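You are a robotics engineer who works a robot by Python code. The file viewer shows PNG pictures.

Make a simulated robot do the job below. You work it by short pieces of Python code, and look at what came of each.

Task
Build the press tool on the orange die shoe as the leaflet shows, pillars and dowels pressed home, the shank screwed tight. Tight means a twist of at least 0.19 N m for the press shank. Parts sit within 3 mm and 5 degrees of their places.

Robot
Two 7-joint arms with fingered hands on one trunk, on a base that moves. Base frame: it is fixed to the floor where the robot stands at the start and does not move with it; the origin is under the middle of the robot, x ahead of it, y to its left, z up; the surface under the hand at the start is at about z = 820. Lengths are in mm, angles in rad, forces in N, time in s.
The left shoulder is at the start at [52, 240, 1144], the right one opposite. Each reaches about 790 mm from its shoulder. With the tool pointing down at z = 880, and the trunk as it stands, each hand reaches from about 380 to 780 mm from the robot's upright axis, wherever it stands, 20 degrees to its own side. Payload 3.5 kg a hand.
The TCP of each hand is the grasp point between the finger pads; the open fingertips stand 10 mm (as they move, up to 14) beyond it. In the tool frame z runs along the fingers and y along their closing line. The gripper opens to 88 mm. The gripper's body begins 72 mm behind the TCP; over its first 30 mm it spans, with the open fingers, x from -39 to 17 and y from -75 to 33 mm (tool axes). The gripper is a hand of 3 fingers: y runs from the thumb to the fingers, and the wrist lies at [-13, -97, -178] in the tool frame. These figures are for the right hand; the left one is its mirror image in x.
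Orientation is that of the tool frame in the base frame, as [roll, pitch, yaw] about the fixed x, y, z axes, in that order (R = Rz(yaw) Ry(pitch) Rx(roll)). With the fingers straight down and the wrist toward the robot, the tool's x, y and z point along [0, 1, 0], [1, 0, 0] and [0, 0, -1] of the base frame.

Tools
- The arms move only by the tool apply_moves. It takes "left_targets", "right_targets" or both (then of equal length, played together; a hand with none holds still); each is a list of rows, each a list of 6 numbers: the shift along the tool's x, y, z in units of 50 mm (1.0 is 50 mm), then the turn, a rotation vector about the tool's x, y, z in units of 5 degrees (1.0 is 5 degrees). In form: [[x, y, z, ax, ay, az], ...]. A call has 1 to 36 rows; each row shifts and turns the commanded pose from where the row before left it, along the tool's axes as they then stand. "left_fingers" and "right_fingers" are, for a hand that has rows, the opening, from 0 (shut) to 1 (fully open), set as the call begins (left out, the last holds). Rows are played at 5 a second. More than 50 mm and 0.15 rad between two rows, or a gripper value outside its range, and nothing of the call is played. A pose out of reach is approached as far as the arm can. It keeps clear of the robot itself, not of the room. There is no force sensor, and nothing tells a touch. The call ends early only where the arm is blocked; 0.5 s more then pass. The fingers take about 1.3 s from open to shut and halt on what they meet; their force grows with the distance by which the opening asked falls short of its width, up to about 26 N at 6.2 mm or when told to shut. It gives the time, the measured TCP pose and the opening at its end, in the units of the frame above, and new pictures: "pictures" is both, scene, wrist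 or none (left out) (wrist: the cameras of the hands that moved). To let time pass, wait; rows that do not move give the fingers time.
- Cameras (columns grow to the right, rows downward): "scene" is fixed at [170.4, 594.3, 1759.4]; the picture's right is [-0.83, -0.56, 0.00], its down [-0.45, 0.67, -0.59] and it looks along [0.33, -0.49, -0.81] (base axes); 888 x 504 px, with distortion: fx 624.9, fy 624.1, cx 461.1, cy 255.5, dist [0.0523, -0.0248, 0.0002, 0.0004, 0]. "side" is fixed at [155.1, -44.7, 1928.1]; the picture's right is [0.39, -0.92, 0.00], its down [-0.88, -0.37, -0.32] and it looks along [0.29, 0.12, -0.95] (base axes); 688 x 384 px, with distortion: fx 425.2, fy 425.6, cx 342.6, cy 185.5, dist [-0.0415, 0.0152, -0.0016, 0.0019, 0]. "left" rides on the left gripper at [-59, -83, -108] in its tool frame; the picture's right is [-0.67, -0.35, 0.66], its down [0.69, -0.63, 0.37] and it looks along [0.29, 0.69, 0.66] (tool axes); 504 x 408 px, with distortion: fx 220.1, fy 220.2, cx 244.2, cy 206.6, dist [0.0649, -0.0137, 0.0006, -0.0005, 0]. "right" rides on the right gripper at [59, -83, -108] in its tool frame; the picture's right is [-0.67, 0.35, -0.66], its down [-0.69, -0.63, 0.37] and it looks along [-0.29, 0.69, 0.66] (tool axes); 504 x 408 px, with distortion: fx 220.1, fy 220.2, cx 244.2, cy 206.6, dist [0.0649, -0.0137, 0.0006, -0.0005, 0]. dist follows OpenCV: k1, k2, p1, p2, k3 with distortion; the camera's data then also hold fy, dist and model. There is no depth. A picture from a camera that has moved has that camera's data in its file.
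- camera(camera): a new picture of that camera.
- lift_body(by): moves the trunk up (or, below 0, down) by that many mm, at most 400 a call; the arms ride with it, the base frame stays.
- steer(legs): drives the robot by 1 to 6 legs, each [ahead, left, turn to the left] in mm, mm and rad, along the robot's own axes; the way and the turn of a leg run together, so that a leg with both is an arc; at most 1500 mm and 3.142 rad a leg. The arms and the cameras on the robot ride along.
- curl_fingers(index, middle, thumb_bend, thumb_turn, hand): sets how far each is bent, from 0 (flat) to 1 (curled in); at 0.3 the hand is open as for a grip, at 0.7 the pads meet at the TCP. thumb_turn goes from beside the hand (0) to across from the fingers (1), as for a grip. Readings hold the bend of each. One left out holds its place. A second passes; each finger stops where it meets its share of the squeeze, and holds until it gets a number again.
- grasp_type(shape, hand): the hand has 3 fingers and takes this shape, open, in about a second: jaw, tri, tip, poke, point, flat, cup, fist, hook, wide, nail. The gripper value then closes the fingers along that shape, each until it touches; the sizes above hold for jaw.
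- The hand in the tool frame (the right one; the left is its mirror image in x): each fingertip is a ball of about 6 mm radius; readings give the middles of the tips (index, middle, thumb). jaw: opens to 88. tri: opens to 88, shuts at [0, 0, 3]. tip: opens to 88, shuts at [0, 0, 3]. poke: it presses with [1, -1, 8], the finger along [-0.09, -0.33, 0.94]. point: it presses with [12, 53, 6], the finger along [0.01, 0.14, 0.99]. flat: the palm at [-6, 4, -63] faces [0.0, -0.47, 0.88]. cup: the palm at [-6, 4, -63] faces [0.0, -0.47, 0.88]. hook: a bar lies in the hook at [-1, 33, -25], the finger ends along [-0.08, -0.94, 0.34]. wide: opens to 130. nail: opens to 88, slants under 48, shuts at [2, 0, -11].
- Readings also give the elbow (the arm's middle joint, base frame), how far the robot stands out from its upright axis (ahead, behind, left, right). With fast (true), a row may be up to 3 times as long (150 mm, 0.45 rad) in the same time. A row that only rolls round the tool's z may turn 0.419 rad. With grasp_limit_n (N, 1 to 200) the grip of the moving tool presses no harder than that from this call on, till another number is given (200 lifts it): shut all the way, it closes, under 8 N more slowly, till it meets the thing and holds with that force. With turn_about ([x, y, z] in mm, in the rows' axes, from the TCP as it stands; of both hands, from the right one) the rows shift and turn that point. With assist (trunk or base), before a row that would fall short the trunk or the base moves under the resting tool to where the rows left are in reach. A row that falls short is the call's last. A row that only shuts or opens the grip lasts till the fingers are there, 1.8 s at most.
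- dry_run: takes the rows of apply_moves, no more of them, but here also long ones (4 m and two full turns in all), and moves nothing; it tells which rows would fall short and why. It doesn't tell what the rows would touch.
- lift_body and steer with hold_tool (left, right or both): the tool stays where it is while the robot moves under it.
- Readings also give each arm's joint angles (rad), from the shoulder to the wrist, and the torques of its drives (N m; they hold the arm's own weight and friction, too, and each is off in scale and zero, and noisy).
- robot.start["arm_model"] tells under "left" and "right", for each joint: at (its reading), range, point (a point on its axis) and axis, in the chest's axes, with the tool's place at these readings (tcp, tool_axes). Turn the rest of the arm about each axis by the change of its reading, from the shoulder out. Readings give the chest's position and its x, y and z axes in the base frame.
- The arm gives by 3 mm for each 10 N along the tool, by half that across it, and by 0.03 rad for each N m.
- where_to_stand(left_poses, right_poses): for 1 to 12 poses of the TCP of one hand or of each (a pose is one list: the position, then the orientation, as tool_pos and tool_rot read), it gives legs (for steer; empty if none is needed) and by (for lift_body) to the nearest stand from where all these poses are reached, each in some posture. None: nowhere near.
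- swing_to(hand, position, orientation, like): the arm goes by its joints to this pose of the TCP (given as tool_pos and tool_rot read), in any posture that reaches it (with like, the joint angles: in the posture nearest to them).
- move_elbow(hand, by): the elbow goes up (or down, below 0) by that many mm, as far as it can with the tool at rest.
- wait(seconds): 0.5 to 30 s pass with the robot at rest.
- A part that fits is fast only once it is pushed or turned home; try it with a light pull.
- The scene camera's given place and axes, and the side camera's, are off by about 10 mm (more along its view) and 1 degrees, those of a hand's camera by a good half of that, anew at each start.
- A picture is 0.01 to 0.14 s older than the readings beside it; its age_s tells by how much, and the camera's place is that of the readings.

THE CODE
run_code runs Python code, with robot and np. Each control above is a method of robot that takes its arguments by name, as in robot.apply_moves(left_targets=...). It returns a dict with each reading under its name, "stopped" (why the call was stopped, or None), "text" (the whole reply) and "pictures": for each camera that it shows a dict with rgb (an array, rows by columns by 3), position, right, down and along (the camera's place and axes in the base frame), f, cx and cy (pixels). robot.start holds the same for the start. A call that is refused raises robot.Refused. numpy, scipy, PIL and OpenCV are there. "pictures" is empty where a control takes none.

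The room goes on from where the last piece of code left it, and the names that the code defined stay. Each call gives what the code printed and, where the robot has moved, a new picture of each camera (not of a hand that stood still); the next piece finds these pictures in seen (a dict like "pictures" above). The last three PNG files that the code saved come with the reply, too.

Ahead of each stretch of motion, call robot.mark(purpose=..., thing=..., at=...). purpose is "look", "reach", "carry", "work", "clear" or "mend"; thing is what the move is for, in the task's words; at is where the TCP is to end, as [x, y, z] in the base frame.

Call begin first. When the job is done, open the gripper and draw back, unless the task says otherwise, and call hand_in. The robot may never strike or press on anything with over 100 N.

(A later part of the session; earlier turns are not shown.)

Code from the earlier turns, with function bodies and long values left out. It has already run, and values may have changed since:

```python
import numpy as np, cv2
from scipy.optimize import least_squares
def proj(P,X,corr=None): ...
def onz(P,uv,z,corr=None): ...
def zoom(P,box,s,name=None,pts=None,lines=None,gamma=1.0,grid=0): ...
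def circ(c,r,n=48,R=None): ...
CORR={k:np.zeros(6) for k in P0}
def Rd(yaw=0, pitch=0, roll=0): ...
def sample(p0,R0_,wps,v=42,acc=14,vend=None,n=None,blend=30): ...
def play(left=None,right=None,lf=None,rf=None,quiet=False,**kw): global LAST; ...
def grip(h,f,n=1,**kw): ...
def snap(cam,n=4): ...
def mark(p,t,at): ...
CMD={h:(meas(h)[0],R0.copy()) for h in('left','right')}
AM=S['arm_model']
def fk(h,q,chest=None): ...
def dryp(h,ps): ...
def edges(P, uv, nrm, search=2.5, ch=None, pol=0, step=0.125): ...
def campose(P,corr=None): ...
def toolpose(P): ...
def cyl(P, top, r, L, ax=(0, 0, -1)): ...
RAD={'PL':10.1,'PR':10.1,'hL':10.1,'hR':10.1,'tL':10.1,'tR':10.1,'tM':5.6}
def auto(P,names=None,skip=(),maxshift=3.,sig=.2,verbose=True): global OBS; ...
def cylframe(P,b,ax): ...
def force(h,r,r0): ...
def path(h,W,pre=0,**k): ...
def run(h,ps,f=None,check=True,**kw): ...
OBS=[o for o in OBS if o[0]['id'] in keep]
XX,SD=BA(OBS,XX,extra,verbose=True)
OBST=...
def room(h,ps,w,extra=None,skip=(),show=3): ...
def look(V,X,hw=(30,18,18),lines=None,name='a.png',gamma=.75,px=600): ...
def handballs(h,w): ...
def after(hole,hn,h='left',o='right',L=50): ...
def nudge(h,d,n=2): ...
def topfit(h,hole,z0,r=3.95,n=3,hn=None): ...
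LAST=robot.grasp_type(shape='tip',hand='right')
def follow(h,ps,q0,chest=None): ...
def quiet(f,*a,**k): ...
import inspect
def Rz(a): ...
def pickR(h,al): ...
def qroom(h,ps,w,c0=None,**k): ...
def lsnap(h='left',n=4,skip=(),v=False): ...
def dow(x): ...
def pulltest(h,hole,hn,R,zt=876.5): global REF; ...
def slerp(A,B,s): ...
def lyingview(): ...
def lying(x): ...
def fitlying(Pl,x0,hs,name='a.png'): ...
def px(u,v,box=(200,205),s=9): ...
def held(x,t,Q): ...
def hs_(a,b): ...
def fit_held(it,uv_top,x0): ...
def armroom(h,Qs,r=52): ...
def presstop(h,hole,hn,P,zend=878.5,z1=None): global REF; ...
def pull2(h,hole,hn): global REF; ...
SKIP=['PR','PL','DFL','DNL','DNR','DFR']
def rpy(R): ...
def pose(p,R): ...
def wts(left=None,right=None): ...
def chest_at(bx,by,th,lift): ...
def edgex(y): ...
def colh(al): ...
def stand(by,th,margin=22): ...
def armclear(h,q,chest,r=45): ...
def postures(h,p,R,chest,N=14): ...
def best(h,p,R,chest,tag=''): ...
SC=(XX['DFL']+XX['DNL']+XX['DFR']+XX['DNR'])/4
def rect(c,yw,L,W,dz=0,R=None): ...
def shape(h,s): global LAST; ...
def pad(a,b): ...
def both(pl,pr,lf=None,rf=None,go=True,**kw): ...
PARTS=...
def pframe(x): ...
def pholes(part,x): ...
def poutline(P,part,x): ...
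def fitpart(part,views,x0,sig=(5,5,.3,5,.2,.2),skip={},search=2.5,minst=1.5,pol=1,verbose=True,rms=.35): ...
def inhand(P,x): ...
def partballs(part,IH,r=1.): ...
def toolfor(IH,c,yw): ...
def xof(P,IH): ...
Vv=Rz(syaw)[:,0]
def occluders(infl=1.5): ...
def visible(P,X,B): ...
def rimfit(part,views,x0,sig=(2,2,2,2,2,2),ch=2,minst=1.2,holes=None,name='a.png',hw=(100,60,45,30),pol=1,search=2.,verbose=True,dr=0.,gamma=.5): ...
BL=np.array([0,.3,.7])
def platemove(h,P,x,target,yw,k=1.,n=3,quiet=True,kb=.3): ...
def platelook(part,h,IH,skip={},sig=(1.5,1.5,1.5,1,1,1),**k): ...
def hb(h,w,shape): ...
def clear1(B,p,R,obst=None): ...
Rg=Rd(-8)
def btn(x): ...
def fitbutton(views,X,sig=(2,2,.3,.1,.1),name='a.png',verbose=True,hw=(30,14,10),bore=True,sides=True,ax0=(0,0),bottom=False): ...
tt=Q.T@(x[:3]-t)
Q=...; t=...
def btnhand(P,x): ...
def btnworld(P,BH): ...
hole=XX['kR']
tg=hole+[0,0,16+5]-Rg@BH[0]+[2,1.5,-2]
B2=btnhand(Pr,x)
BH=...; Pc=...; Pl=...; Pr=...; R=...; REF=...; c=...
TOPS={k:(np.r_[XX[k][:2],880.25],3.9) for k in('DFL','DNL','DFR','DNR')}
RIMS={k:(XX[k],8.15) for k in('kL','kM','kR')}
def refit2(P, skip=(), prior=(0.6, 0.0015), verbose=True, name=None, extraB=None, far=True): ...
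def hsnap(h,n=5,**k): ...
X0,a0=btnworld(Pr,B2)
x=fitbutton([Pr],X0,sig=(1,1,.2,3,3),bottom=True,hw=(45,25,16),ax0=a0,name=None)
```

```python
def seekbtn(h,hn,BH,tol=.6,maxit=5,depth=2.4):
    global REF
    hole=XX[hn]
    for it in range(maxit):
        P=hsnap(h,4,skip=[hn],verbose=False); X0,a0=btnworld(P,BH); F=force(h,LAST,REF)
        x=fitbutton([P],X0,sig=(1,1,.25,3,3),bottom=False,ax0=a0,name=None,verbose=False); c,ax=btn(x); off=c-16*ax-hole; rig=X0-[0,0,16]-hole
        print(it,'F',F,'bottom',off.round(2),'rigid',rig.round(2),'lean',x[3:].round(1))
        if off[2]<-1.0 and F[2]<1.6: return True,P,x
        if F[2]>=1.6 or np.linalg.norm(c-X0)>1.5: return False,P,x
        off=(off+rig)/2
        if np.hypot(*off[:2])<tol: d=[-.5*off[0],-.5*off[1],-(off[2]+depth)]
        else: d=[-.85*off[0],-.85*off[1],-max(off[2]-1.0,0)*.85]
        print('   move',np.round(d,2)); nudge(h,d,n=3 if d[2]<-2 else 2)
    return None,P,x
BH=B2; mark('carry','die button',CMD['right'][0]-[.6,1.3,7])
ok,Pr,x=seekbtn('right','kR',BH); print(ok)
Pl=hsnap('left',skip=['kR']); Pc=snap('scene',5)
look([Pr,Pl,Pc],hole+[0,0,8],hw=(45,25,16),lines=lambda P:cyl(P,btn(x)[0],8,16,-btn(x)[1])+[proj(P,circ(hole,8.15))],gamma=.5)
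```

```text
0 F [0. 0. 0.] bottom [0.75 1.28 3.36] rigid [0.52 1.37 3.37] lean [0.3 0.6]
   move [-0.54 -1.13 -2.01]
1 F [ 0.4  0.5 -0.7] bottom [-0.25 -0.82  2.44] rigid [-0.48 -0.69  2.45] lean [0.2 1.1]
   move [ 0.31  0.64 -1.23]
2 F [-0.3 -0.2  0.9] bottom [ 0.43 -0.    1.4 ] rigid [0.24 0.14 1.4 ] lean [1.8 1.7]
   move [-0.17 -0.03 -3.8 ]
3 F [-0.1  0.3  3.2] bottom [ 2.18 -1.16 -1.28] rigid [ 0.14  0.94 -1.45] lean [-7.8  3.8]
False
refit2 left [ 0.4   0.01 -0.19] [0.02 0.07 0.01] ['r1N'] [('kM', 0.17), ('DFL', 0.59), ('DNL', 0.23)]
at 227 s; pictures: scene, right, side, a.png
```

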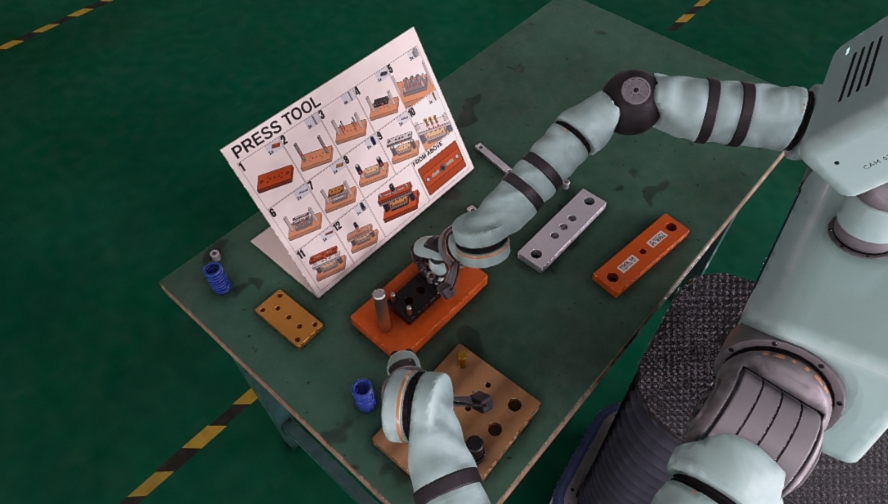

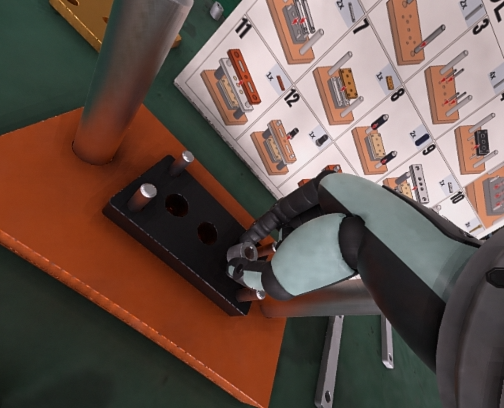

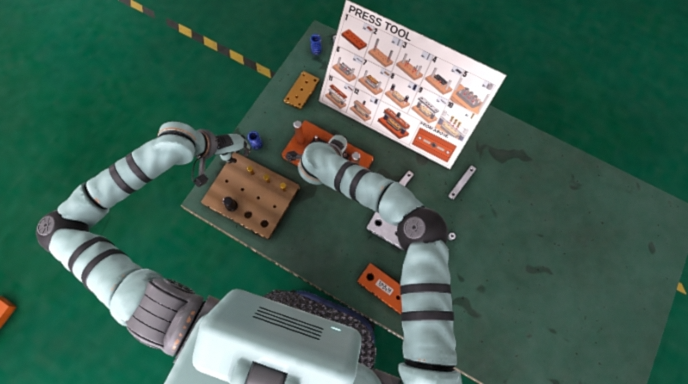

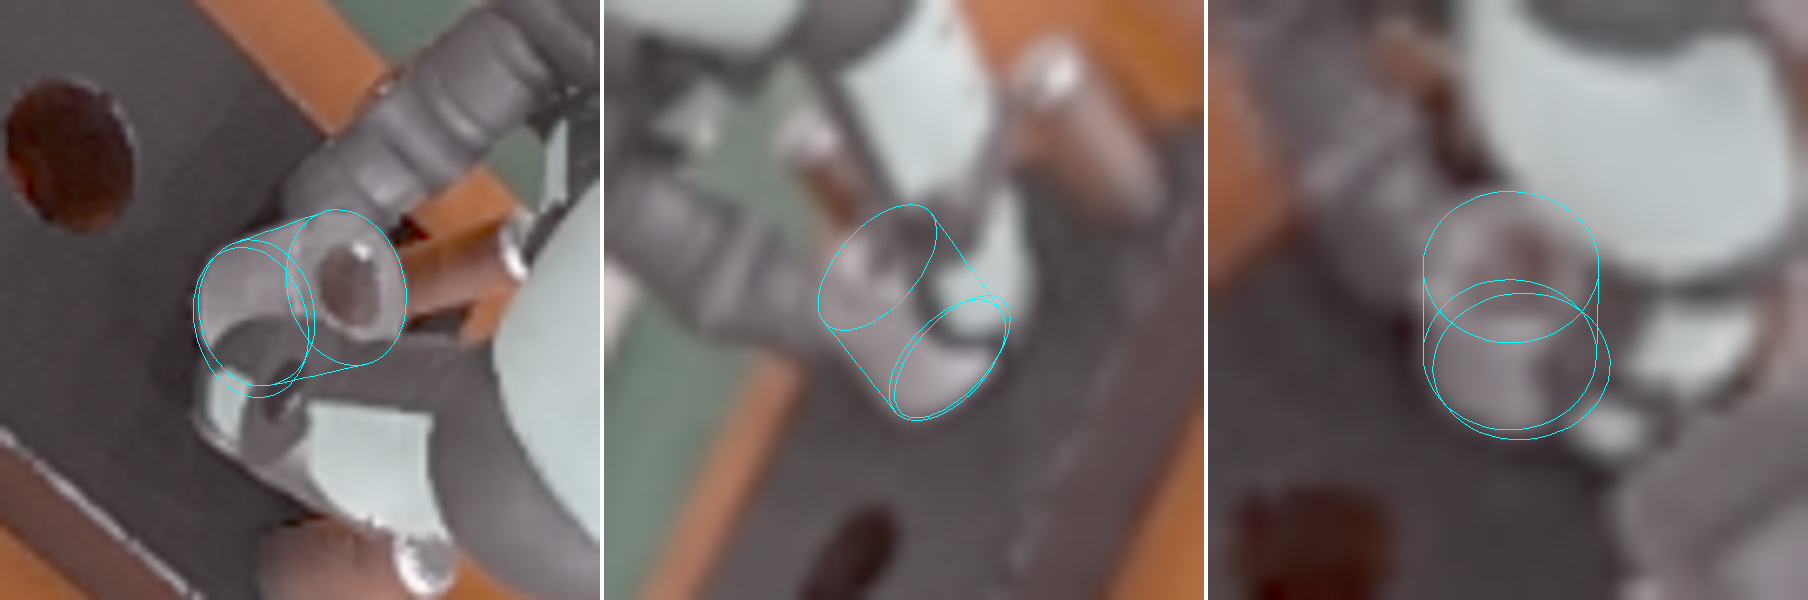

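```python
for zz in (875.3,876.1):
    X0=onz(Pr,proj(Pr,btn(x)[0]),zz)
    x1=fitbutton([Pr],X0,sig=(1,1,.1,4,4),bottom=True,ax0=(0,0),name=None); c_,ax=btn(x1); print('bottom',(c_-16*ax-hole).round(2))
x1=fitbutton([Pr,Pl],X0,sig=(1,1,.6,4,4),bottom=True,ax0=(0,0),hw=(30,16)); c_,ax=btn(x1); print('bottom',(c_-16*ax-hole).round(2)); print(LAST['right_fingertips'])
```

```text
button [548.41 119.29 875.33  -5.92   1.5 ] [('right', 17), ('right', 12), ('right', 7), ('right', 8)]
bottom [ 1.5  -0.42 -0.74]
button [547.82 119.83 876.12  -6.1    1.91] [('right', 17), ('right', 12), ('right', 7), ('right', 8)]
bottom [0.93 0.05 0.05]
button [548.1  119.65 875.75  -5.81   2.09] [('right', 17), ('right', 12), ('right', 7), ('right', 8), ('left', 7), ('left', 9), ('left', 7), ('left', 10)]
bottom [ 1.16 -0.16 -0.32]
[[0.6, 11.3, 3.1], [-6.9, -1.6, -47.9], [-0.5, -12.0, 1.9]]
at 227 s; pictures: a.png
```

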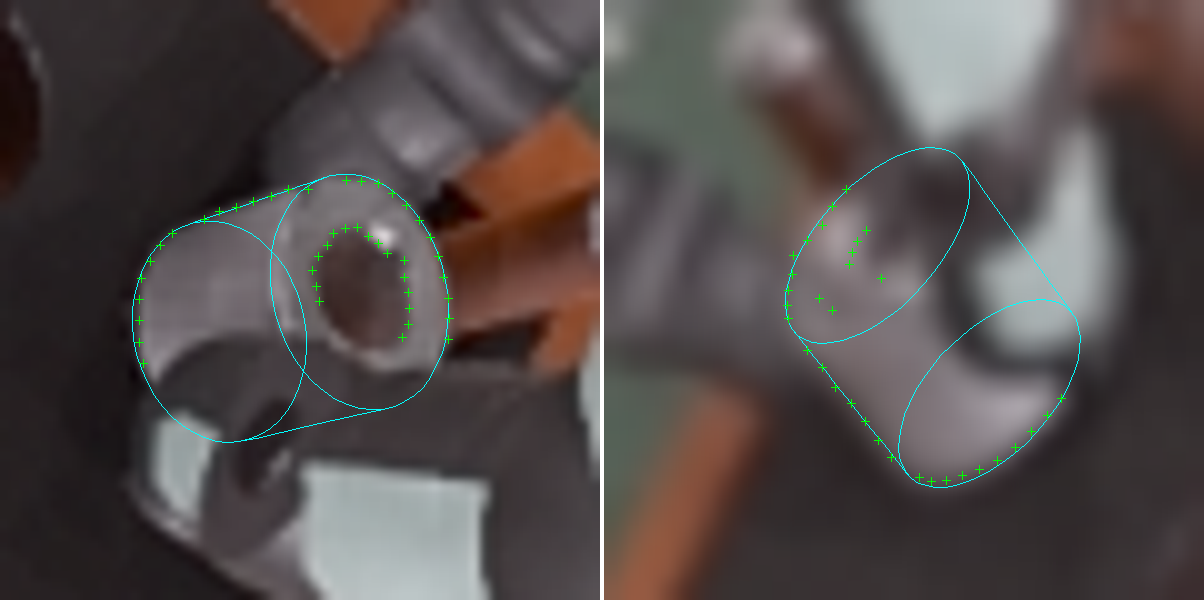

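```python
nudge('right',[-1.3,-.3,0],n=3); print(force('right',LAST,REF))
def btnlook(h,hn,x):
    P=hsnap(h,4,skip=[hn],verbose=False); Po=hsnap('left' if h=='right' else 'right',4,skip=[hn],verbose=False); X0,a0=btnworld(P,BH); hole=XX[hn]
    print('rigid',(X0-[0,0,16]-hole).round(2))
    x1=fitbutton([P,Po],(X0+x[:3])/2,sig=(1.5,1.5,1.5,4,4),bottom=False,ax0=(0,0),hw=(30,16)); c_,ax=btn(x1); print('bottom',(c_-16*ax-hole).round(2)); return P,x1
Pr,x1=btnlook('right','kR',x1)
```

```text
[ 1.1  0.7 -0.2]
rigid [-1.08  0.45 -3.13]
button [546.88 118.64 873.25  -6.22  -5.07] [('right', 18), ('right', 12), ('right', 7), ('left', 12), ('left', 9), ('left', 7)]
bottom [ 0.02 -0.03 -2.79]
at 228 s; pictures: scene, side, a.png
```

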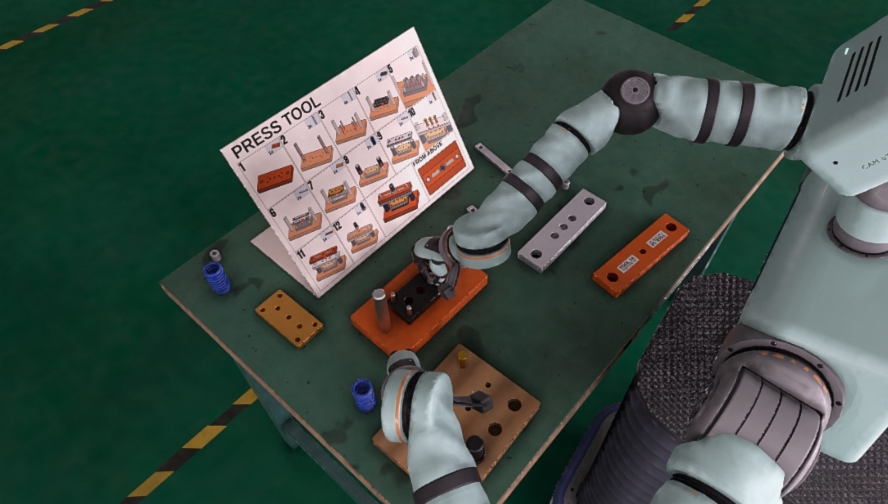

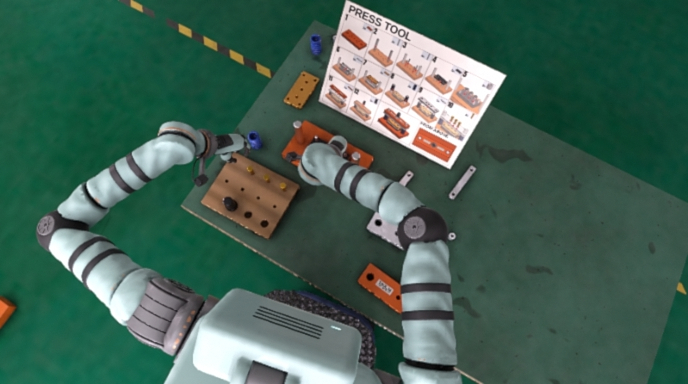

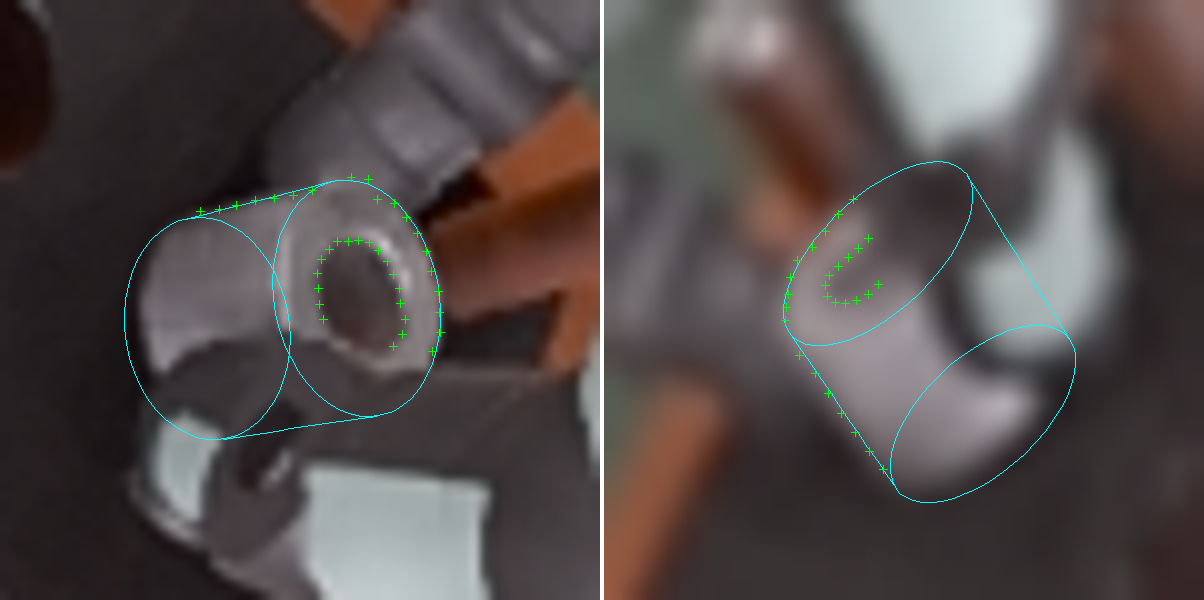

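```python
nudge('right',[.9,.4,-1.9],n=2); print(force('right',LAST,REF))
c,R=CMD['right']; mark('clear','die button',c+[0,0,8])
play(right=[(c,R)]*3+[(c+[0,0,3],R),(c+[0,0,8],R)],rf=.25)
Pr=hsnap('right',4,skip=['kR']); Pl=hsnap('left',4,skip=['kR']); Pc=snap('scene',4)
look([Pr,Pl,Pc],hole+[0,0,5],hw=(30,16,12),lines=lambda P:[proj(P,circ(hole+[0,0,.3],8.)),proj(P,circ(hole+[0,0,.3],4.))],gamma=.6)
```

```text
[1.2 0.3 3.2]
right t 231.1 pos [547.  122.  878.7] meas-cmd [-3.   0.4  2.4] rot err deg [ 0.06  0.03 -0.07] w 23.9 tips [[0.0, 15.9, 2.4], [-6.9, -3.3, -41.9], [0.0, -16.5, 2.7]]
   q [1.836, 0.105, -1.756, 1.141, -2.395, 1.391, -1.773] tau [14.67, 3.58, 5.0, -1.06, -0.32, -0.16, 0.03] elb [358.1, -127.6, 1170.3] chest [15.3, 3.0, 1150.0]
refit2 right [-1.24  0.61  0.46] [ 0.01 -0.02 -0.04] ['r1N'] [('kL', 0.4), ('kM', 0.39), ('DFL', 0.28), ('DNL', 0.36)]
refit2 left [ 0.24 -0.06 -0.29] [0.02 0.04 0.02] ['r1N'] [('kM', 0.27), ('DFL', 0.66), ('DNL', 0.39), ('DFR', 0.66)]
at 231 s; pictures: scene, right, side, a.png
```

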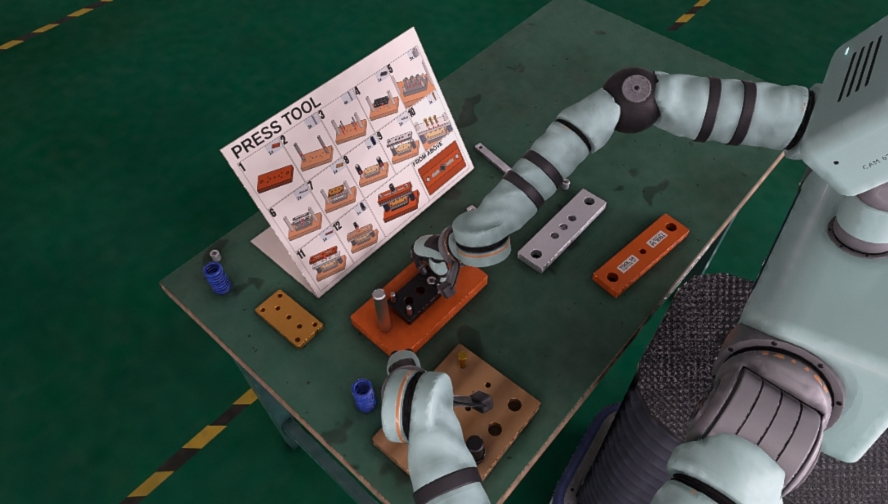

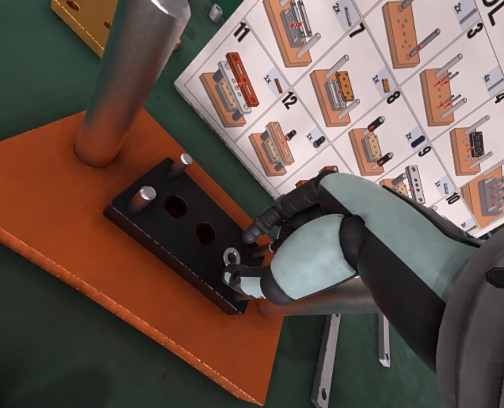

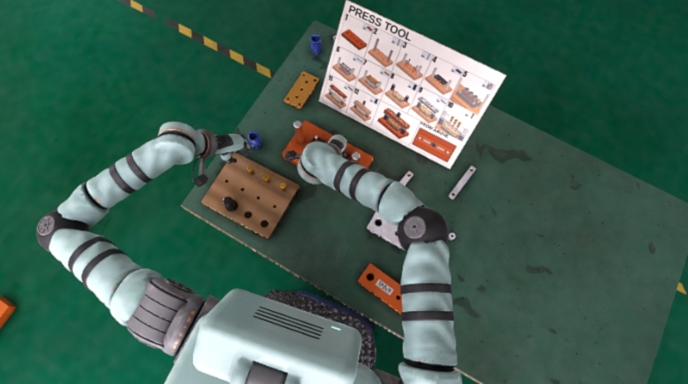

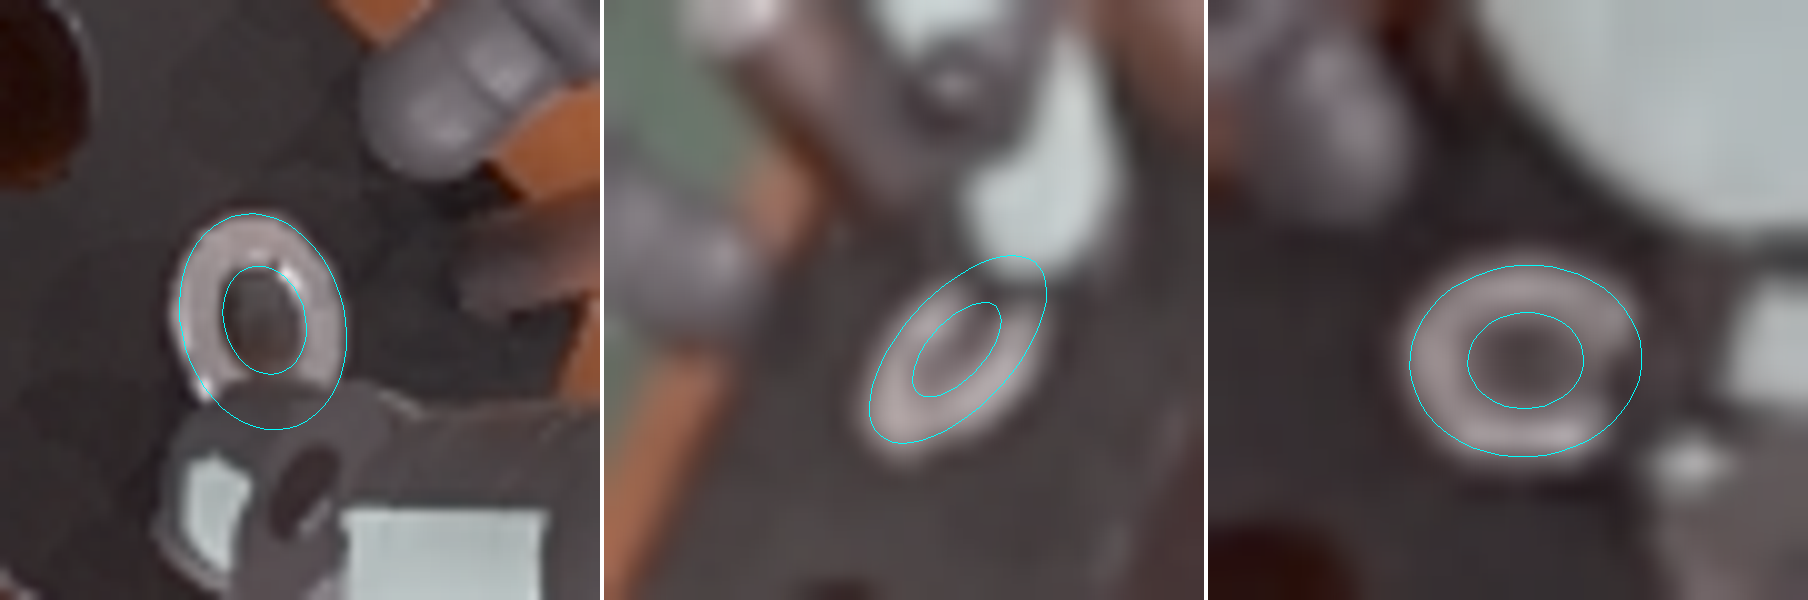

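```python
c,R=CMD['right']; RIMS.pop('kR'); RAD.pop('kR'); bC=XX['bC']
g=np.r_[bC[:2],835.0]-Rg@[.6,-.5,0]+[2,1.2,-2]
W=[(c+[0,0,35],R,15),(c+[-30,-15,90],R,30),(np.array([505,20,968.]),Rg,40),(g+[0,8,70],Rg,30),(g+[0,0,22],Rg,10),(g,Rg)]
pr=path('right',W,v=42,vend=3); print(len(pr)); room('right',pr,30,show=5)
Qs=follow('right',pr,LAST['right_joint angles']); print(Qs[-1].round(2),Qs[:,4].min()); armroom('right',Qs)
mark('reach','die button',g)
r=run('right',pr[:-3],.34)
if r:
    Pr=lsnap('right',4,v=True); t,Q=toolpose(Pr); x=fitbutton([Pr],bC,sig=(3,3,.3,.1,.1),bottom=True,hw=(45,)); print('in tool',(Q.T@(x[:3]-t)).round(2),t-CMD['right'][0])
```

```text
21
room [('DNR', 8.3), ('pilR', 8.4), ('DFR', 9.8), ('DFL', 59.0), ('DNL', 59.5)]
[ 1.62  1.18 -2.    2.12 -2.93  1.15 -1.51] -2.926040471504154
forearm room [('pilR', 99), ('pilL', 135), ('DNR', 146)] elbow end [ 293. -440. 1195.]
right t 235.3 pos [ 472.9 -237.9  851.2] meas-cmd [-1.6 -1.2  3.1] rot err deg [0.08 0.14 0.05] w 31.0 tips [[0.9, 20.0, 3.2], [-6.9, -2.2, -40.1], [0.4, -21.0, 2.2]]
   q [1.827, 1.161, -2.199, 2.155, -2.873, 1.073, -1.391] tau [11.35, 1.15, 4.68, 0.56, -0.25, 0.05, 0.02] elb [296.7, -423.9, 1233.1] chest [14.9, 0.8, 1150.0]
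right 282 ['hR', 'r1F', 'r2F', 'r2N']
refit right 282 4 [ 0.49 -0.29  0.22] [0.01 0.03 0.03] rms px 0.24
button [ 471.91 -237.01  835.87   -0.02    0.01] [('right', 24), ('right', 14), ('right', 7), ('right', 14)]
in tool [ 0.77 -1.67 15.57] [-1.02771261 -1.30995902  3.31432321]
at 235 s; pictures: scene, right, side, a.png
```

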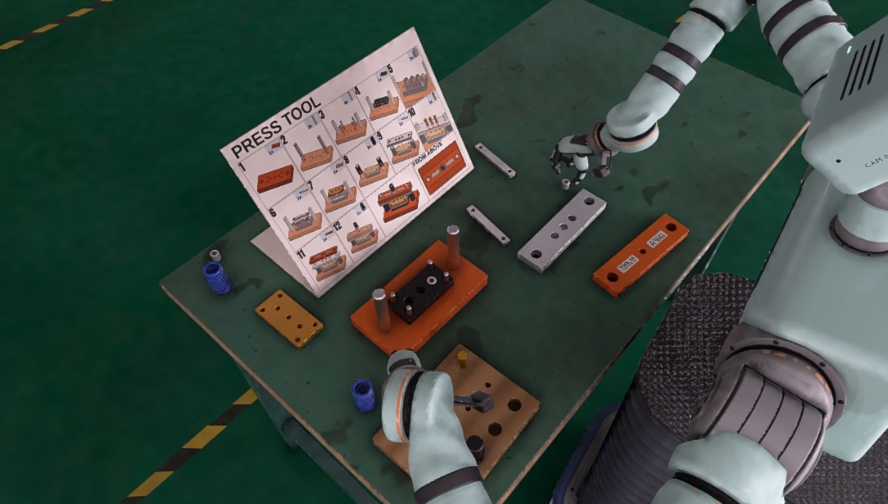

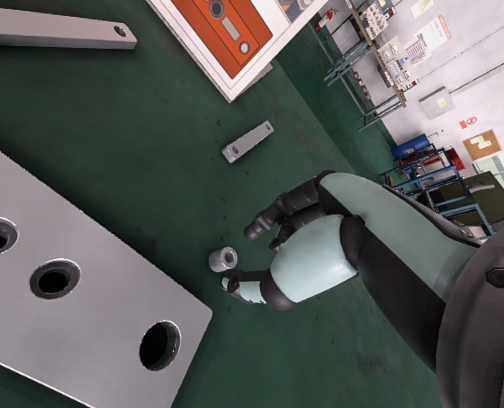

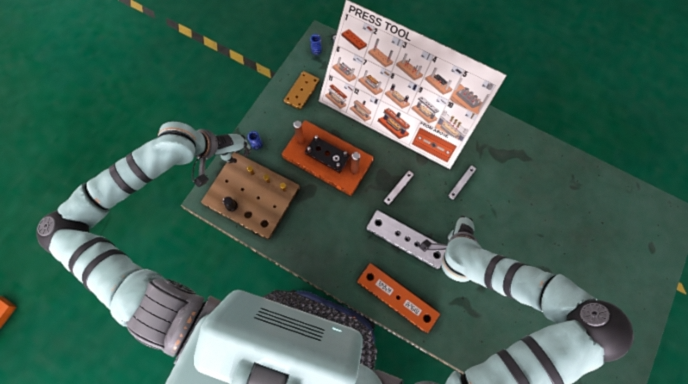

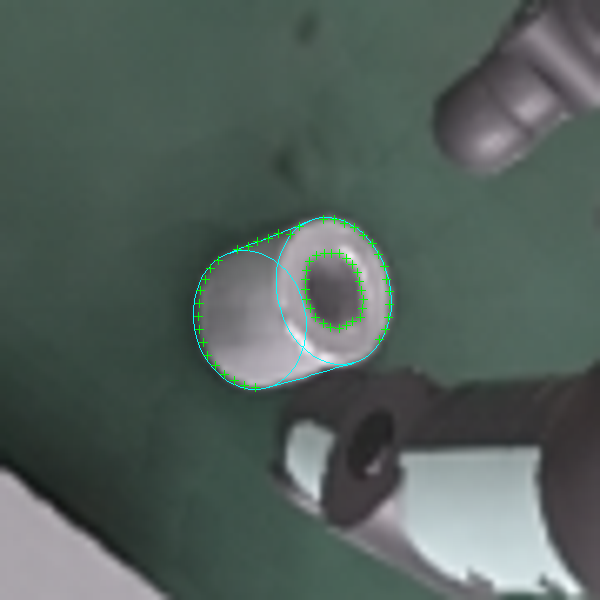

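```python
def takebtn(h,X,aim=(.6,-.5,-1.8),P=None,x=None):
    global REF,BH
    t,Q=toolpose(P); tt=Q.T@(x[:3]-t); d=Q@(tt-np.array(aim)); c,R=CMD[h]; REF=LAST
    n=max(2,int(np.ceil(abs(d[2])/5))); ss=np.linspace(0,1,n+1)[1:]; ss=1-(1-ss)**1.5
    if run(h,[(c+d*s,R) for s in ss],quiet=True) is None: return None,None
    for it in range(3):
        P=lsnap(h,4); t,Q=toolpose(P); x=fitbutton([P],x[:3],sig=(2,2,.25,.1,.1),bottom=True,hw=(45,),name=None,verbose=False); tt=Q.T@(x[:3]-t); e=tt-np.array(aim); print('in tool',tt.round(2),'F',force(h,LAST,REF))
        if abs(e[0])<.8 and abs(e[1])<1.8 and abs(e[2])<1.1: break
        nudge(h,Q@e*.85)
    else: return P,None
    grip(h,0,7,grasp_limit_n=5)
    P=lsnap(h,4); x=fitbutton([P],x[:3],sig=(2,2,.15,2,2),bottom=True,hw=(45,)); BH=btnhand(P,x); print('held',BH[0].round(2)); return P,x
Pr,x=takebtn('right',bC,P=Pr,x=x)
```

```text
NOT PLAYED: right hand would fall short: row 1 (row 1: joint 5 at its end (1 is at the shoulder); short by 7.0 mm and 0.0 rad; another posture of the arm reaches the last pose; with assist the robot looks for a place from which the rows are i
at 235 s; pictures: scene, side
```

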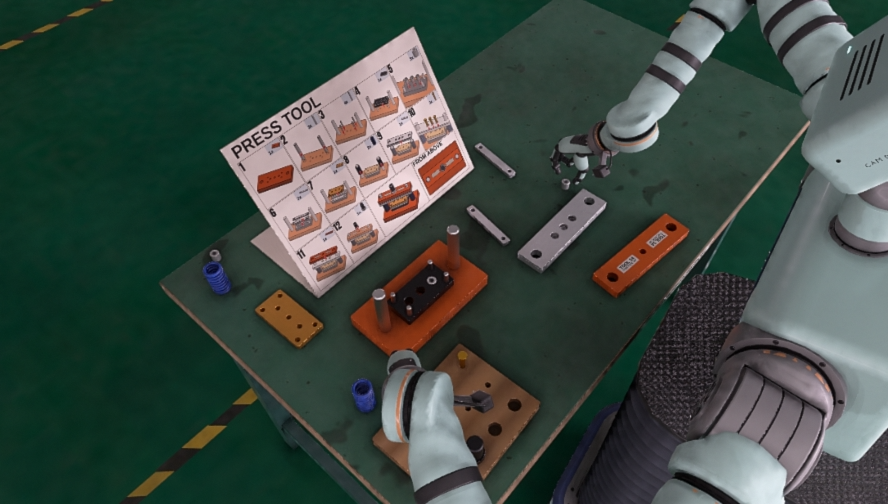

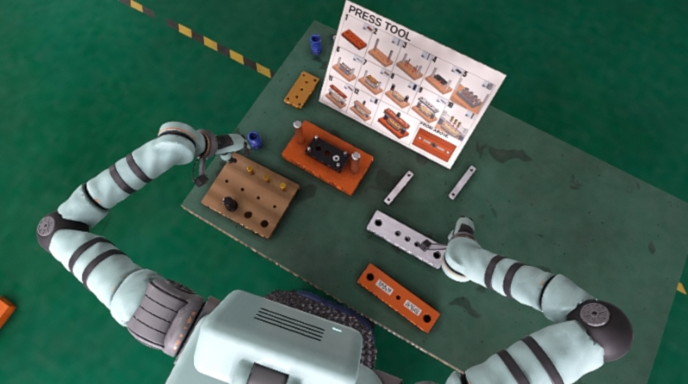

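```python
def selfmotion(h,q,dz,chest=None,step=10.):
    q=np.array(q,float); p0,R0,_,_=fk(h,q,chest); out=[]
    for i in range(int(abs(dz)/step)):
        a,A,pts,axs=fk(h,q,chest); J=np.c_[np.cross(axs,a-pts),axs*200].T; n=np.linalg.svd(J)[2][-1]
        de=(fk(h,q+n*1e-4,chest)[2][3][2]-pts[3][2])/1e-4
        q=q+n*np.clip(np.sign(dz)*step/de,-.15,.15); q=follow(h,[(p0,R0)],q,chest)[0]; out.append(q.copy())
    return out
qs=selfmotion('right',LAST['right_joint angles'],-260)
r1c=(XX['r1F']+XX['r1N'])/2; r2c=(XX['r2F']+XX['r2N'])/2
def trip(h,q,pts,chest=None):
    p,R,_,_=fk(h,q,chest); res=[]
    for tag,pp,RR in pts:
        ps=sample(p,R,[((p+pp)/2*[1,1,0]+[0,0,max(p[2],pp[2])+70],slerp(R,RR,.5),60),(np.array(pp,float),RR)]); Qs=follow(h,ps,q,chest); q=Qs[-1]; p,R=np.array(pp,float),RR
        rg=np.array(AM[h]['range']); m=np.minimum(Qs-rg[:,0],rg[:,1]-Qs); cl,n,e=armclear(h,q,chest)
        res.append('%s m%.2f(j%d) cl%.0f ez%.0f'%(tag,m.min(),m.min(0).argmin()+1,cl,e[2]))
    return ' | '.join(res),q
pts=[('kL',np.r_[XX['kL'][:2],872],Rd(-8)),('r1',np.r_[r1c[:2],830],Rd(72.4)),('railF',np.r_[(SC+Vv*19)[:2],868],Rd(-8)),('r2',np.r_[r2c[:2],830],Rd(73.5)),('railN',np.r_[(SC-Vv*19)[:2],868],Rd(-8)),('hold',np.array([421,-131.7,832]),Rd(-7.6)),('pil',np.r_[SC[:2],965],Rd(-8))]
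for i in (6,11,16,21,25):
    q=qs[i]; print(q.round(2),fk('right',q)[2][3].round()); print('    ',trip('right',q,pts)[0])
```

```text
[ 1.39  1.27 -1.65  2.17 -2.9   1.29 -1.78] [ 266. -469. 1165.]
     kL m-0.03(j5) cl104 ez1113 | r1 m-0.88(j7) cl160 ez1091 | railF m-0.80(j7) cl92 ez1120 | r2 m-1.75(j7) cl136 ez1086 | railN m-1.64(j7) cl115 ez1143 | hold m-0.15(j5) cl243 ez1182 | pil m-0.11(j5) cl179 ez1208
[ 1.08  1.25 -1.27  2.16 -2.95  1.43 -2.02] [ 246. -482. 1115.]
     kL m-0.10(j5) cl104 ez1092 | r1 m-0.92(j7) cl160 ez1053 | railF m-0.85(j7) cl91 ez1091 | r2 m-1.73(j7) cl136 ez1069 | railN m-1.63(j7) cl112 ez1102 | hold m-0.29(j5) cl243 ez1112 | pil m-0.27(j5) cl177 ez1165
[ 0.83  1.16 -0.95  2.16 -3.04  1.57 -2.24] [ 226. -483. 1064.]
     kL m-0.30(j5) cl104 ez1076 | r1 m-0.99(j7) cl160 ez1020 | railF m-0.92(j7) cl89 ez1069 | r2 m-1.74(j7) cl136 ez1054 | railN m-1.64(j7) cl111 ez1070 | hold m-0.43(j5) cl243 ez1057 | pil m-0.41(j5) cl172 ez1131
[ 0.64  1.03 -0.7   2.15 -3.15  1.71 -2.48] [ 206. -471. 1014.]
     kL m-0.50(j5) cl104 ez1064 | r1 m-1.07(j7) cl160 ez993 | railF m-1.01(j7) cl89 ez1052 | r2 m-1.76(j7) cl136 ez1040 | railN m-1.66(j7) cl110 ez1045 | hold m-0.57(j5) cl243 ez1009 | pil m-0.56(j5) cl168 ez1104
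[ 0.53  0.9  -0.53  2.14 -3.26  1.82 -2.68] [ 191. -453.  974.]
     kL m-0.66(j5) cl104 ez1055 | r1 m-1.15(j7) cl160 ez974 | railF m-1.09(j7) cl88 ez1040 | r2 m-1.79(j7) cl136 ez1030 | railN m-1.70(j7) cl110 ez1028 | hold m-0.69(j5) cl243 ez971 | pil m-0.69(j5) cl164 ez1084
at 235 s; pictures: none, as the robot has not moved
```

```python
c,R=CMD['right']; q=LAST['right_joint angles']
for dy in (-25,-12,12,25):
    ps=[(c-[0,0,17*s],Rz(dy*s)@R) for s in (.25,.5,.75,1)]
    print(dy,follow('right',ps,q)[-1].round(2),dryp('right',ps)[:110])
print([a.round(2) for a in selfmotion('right',q,40)])
qf=np.array(q)+[0,0,0,0,np.pi,0,np.pi]; qf[5]*=-1; qf=follow('right',[CMD['right']]*3,qf)[-1]; print(qf.round(2),np.linalg.norm(fk('right',qf)[0]-c))
for dz in (0,-100,-180):
    q2=selfmotion('right',qf,dz)[-1] if dz else qf; print(q2.round(2),trip('right',q2,pts)[0])
```

```text
-25 [ 1.76  0.99 -2.13  2.06 -2.77  1.4  -1.17] every row is in reach
-12 [ 1.77  1.05 -2.17  2.1  -2.86  1.25 -1.26] right hand would fall short: row 1 (row 1: joint 5 at its end (1 is at the shoulder); short by 5.0 mm and 0.05
12 [ 1.76  1.17 -2.21  2.1  -2.96  0.88 -1.44] right hand would fall short: row 1 (row 1: joint 5 at its end (1 is at the shoulder); short by 5.0 mm and 0.05
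25 [ 1.77  1.21 -2.24  2.06 -2.96  0.65 -1.54] right hand would fall short: row 1 (row 1: joint 5 at its end (1 is at the shoulder); short by 5.0 mm and 0.10
[array([ 1.88,  1.13, -2.27,  2.15, -2.88,  1.04, -1.32]), array([ 1.93,  1.09, -2.34,  2.15, -2.88,  1.01, -1.25]), array([ 1.98,  1.05, -2.41,  2.15, -2.89,  0.97, -1.17]), array([ 2.03,  1.01, -2.48,  2.14, -2.9 ,  0.93, -1.09])]
[ 1.63  1.21 -1.96  2.14  0.9  -1.18  2.21] 0.0
[ 1.63  1.21 -1.96  2.14  0.9  -1.18  2.21] kL m0.23(j2) cl104 ez1130 | r1 m0.28(j2) cl160 ez1106 | railF m0.33(j2) cl92 ez1147 | r2 m0.37(j5) cl136 ez1085 | railN m0.34(j2) cl115 ez1184 | hold m0.10(j7) cl243 ez1250 | pil m0.11(j7) cl179 ez1251
[ 1.02  1.21 -1.2   2.14  1.   -1.47  1.92] kL m0.21(j2) cl104 ez1094 | r1 m0.26(j2) cl160 ez1046 | railF m0.33(j2) cl91 ez1094 | r2 m0.39(j2) cl136 ez1059 | railN m0.39(j2) cl113 ez1109 | hold m0.28(j4) cl243 ez1111 | pil m0.28(j4) cl177 ez1165
[ 0.67  1.04 -0.75  2.13  1.02 -1.68  1.73] kL m0.18(j2) cl104 ez1076 | r1 m0.23(j2) cl160 ez1012 | railF m0.29(j2) cl89 ez1070 | r2 m0.34(j2) cl136 ez1044 | railN m0.36(j2) cl111 ez1072 | hold m0.28(j4) cl243 ez1030 | pil m0.28(j4) cl170 ez1117
at 235 s; pictures: scene, side
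```

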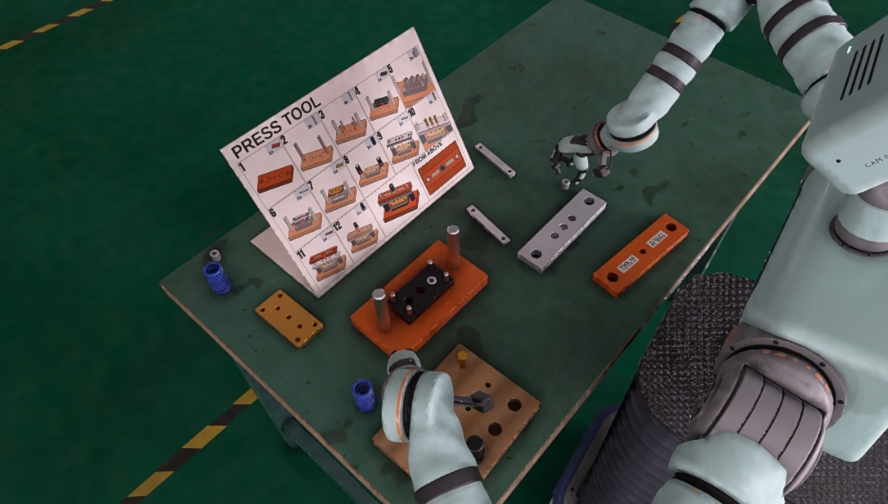

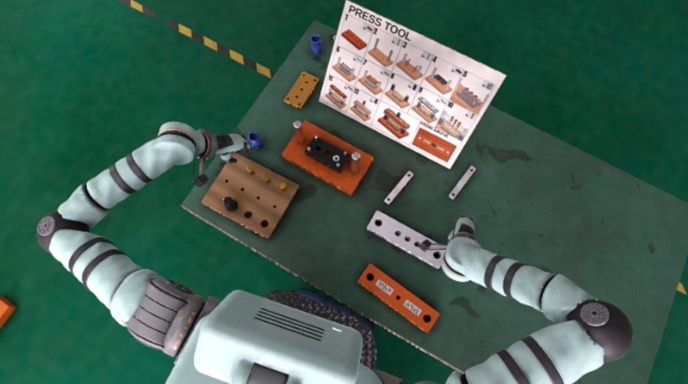

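```python
import inspect
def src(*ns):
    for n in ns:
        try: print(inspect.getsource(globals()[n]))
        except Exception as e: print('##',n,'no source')
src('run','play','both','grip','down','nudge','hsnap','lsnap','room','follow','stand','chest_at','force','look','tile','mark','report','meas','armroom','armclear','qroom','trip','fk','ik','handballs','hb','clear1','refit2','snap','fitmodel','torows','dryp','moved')
print(PARTS); print(OBST); print(RAD, RIMS, TOPS, SKIP)
```

```text
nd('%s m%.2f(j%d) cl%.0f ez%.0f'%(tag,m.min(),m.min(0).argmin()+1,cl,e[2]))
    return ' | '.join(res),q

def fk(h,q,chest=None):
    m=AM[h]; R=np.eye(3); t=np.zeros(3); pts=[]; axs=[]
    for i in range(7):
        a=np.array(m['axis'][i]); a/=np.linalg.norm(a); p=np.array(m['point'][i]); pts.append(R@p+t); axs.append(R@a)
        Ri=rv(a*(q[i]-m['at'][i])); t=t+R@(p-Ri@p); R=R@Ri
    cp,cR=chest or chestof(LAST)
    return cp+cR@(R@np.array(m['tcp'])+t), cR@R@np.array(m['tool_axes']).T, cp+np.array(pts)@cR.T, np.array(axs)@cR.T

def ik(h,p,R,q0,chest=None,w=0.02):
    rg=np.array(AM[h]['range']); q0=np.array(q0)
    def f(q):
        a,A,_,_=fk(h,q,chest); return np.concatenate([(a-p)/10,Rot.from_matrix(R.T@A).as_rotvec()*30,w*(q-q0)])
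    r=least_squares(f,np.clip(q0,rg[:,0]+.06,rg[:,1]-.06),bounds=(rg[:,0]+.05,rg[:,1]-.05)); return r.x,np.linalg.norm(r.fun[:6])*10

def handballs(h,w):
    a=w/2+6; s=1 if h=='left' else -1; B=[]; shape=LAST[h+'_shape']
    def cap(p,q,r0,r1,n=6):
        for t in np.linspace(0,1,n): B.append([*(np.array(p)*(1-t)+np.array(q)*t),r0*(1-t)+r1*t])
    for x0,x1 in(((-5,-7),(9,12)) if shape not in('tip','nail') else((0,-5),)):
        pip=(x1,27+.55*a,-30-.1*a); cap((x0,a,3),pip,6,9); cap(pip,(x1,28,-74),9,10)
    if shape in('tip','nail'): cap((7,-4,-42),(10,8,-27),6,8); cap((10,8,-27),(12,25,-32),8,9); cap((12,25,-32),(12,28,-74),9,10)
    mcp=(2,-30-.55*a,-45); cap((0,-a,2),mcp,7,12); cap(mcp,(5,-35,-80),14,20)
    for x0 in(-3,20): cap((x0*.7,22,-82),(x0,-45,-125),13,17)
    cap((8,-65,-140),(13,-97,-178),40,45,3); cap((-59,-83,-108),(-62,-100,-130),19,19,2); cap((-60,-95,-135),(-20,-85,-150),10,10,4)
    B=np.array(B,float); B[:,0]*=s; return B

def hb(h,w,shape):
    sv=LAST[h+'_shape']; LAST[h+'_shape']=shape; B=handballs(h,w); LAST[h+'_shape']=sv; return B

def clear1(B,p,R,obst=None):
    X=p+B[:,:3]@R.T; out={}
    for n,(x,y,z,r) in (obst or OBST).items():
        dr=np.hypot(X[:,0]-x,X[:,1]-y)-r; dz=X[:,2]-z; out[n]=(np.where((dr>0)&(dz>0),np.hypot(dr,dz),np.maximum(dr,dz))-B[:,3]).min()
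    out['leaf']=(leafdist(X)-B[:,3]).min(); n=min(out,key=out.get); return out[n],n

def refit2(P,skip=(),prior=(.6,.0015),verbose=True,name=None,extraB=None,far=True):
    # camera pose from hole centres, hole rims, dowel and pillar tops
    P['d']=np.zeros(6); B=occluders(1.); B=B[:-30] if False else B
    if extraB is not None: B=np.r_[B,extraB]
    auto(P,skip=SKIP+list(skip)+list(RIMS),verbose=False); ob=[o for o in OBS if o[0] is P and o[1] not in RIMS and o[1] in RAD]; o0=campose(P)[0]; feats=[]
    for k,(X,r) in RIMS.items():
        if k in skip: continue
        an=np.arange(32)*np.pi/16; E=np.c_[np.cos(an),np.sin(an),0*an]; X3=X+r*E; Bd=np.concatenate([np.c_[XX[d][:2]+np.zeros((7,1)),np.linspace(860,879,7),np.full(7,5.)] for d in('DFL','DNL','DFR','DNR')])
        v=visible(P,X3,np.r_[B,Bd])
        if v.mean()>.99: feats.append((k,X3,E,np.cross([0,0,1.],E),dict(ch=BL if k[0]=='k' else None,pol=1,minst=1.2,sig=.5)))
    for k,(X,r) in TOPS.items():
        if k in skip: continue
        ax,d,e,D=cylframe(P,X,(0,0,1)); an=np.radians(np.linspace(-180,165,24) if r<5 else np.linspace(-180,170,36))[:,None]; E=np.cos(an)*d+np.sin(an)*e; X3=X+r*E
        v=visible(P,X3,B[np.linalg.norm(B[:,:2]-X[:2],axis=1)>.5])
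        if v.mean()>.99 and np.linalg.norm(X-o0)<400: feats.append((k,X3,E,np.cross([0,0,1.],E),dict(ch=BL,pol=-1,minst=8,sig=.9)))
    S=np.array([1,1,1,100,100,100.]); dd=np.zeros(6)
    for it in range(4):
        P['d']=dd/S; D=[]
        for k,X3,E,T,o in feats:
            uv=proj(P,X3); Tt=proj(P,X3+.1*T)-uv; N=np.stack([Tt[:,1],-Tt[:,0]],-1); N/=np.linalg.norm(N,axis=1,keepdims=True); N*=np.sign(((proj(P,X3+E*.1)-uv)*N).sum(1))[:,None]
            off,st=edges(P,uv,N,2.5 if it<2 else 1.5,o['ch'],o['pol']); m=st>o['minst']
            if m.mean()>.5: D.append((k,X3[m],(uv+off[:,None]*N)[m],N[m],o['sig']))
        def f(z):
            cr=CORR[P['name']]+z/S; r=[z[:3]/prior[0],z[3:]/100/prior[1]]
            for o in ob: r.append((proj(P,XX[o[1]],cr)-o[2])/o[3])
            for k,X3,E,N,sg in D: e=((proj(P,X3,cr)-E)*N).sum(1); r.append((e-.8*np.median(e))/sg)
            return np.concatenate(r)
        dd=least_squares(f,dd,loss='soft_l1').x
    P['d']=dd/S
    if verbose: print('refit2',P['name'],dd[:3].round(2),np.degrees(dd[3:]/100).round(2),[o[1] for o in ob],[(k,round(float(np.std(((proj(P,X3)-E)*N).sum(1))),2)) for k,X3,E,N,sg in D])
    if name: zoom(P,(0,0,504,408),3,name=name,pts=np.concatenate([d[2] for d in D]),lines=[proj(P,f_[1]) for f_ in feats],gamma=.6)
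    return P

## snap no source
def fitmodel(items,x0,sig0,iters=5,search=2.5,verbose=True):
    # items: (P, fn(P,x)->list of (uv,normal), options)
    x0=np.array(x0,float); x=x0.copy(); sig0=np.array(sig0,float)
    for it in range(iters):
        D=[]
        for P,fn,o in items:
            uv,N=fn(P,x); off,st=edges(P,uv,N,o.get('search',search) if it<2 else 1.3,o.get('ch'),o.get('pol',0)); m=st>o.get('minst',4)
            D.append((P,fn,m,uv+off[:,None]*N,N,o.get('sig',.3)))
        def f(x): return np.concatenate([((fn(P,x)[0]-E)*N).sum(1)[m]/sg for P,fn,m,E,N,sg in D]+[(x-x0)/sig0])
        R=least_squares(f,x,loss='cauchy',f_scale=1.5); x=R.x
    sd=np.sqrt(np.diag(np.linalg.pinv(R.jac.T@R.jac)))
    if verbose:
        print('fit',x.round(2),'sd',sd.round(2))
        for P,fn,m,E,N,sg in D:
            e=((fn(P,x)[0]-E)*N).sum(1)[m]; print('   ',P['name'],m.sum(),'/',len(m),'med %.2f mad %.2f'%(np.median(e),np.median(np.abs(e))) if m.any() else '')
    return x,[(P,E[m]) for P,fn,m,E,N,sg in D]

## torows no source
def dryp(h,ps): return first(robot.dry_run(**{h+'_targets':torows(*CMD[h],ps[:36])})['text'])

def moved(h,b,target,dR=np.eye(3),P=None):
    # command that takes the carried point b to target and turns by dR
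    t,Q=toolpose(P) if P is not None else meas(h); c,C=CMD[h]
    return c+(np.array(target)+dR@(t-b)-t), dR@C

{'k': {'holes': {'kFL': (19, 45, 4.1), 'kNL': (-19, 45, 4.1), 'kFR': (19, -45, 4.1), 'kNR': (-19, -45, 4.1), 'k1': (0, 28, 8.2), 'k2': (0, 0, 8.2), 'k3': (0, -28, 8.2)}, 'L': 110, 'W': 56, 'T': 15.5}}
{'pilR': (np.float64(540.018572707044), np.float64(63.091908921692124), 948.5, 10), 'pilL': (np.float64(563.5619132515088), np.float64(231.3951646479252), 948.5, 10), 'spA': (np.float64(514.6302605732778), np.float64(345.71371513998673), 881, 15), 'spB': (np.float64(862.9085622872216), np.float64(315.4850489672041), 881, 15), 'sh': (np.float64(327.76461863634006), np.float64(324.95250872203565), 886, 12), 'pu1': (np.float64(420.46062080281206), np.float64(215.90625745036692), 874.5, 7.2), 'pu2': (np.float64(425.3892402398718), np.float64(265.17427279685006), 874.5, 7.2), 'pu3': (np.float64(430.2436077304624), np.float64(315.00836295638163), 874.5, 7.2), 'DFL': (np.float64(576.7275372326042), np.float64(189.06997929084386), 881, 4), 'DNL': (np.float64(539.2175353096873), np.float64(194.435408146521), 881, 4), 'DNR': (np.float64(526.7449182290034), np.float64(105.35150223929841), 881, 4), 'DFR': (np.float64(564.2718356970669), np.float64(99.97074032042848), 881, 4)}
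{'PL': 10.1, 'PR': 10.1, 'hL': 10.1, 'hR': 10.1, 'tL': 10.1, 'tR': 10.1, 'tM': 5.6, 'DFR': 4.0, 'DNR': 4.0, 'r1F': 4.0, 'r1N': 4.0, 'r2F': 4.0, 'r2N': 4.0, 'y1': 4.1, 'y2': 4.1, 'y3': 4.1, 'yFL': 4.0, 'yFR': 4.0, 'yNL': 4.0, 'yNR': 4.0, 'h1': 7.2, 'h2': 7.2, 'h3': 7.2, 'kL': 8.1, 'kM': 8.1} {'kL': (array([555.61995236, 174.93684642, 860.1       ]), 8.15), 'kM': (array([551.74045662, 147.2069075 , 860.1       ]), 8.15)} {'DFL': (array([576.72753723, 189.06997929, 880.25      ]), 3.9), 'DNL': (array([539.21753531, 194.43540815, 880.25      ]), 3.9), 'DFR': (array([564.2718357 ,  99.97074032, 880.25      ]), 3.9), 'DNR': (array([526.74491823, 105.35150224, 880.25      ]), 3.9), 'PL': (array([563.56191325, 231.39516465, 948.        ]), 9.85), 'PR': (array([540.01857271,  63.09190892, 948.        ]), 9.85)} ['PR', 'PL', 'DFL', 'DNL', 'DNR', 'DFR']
at 235 s; pictures: none, as the robot has not moved
```

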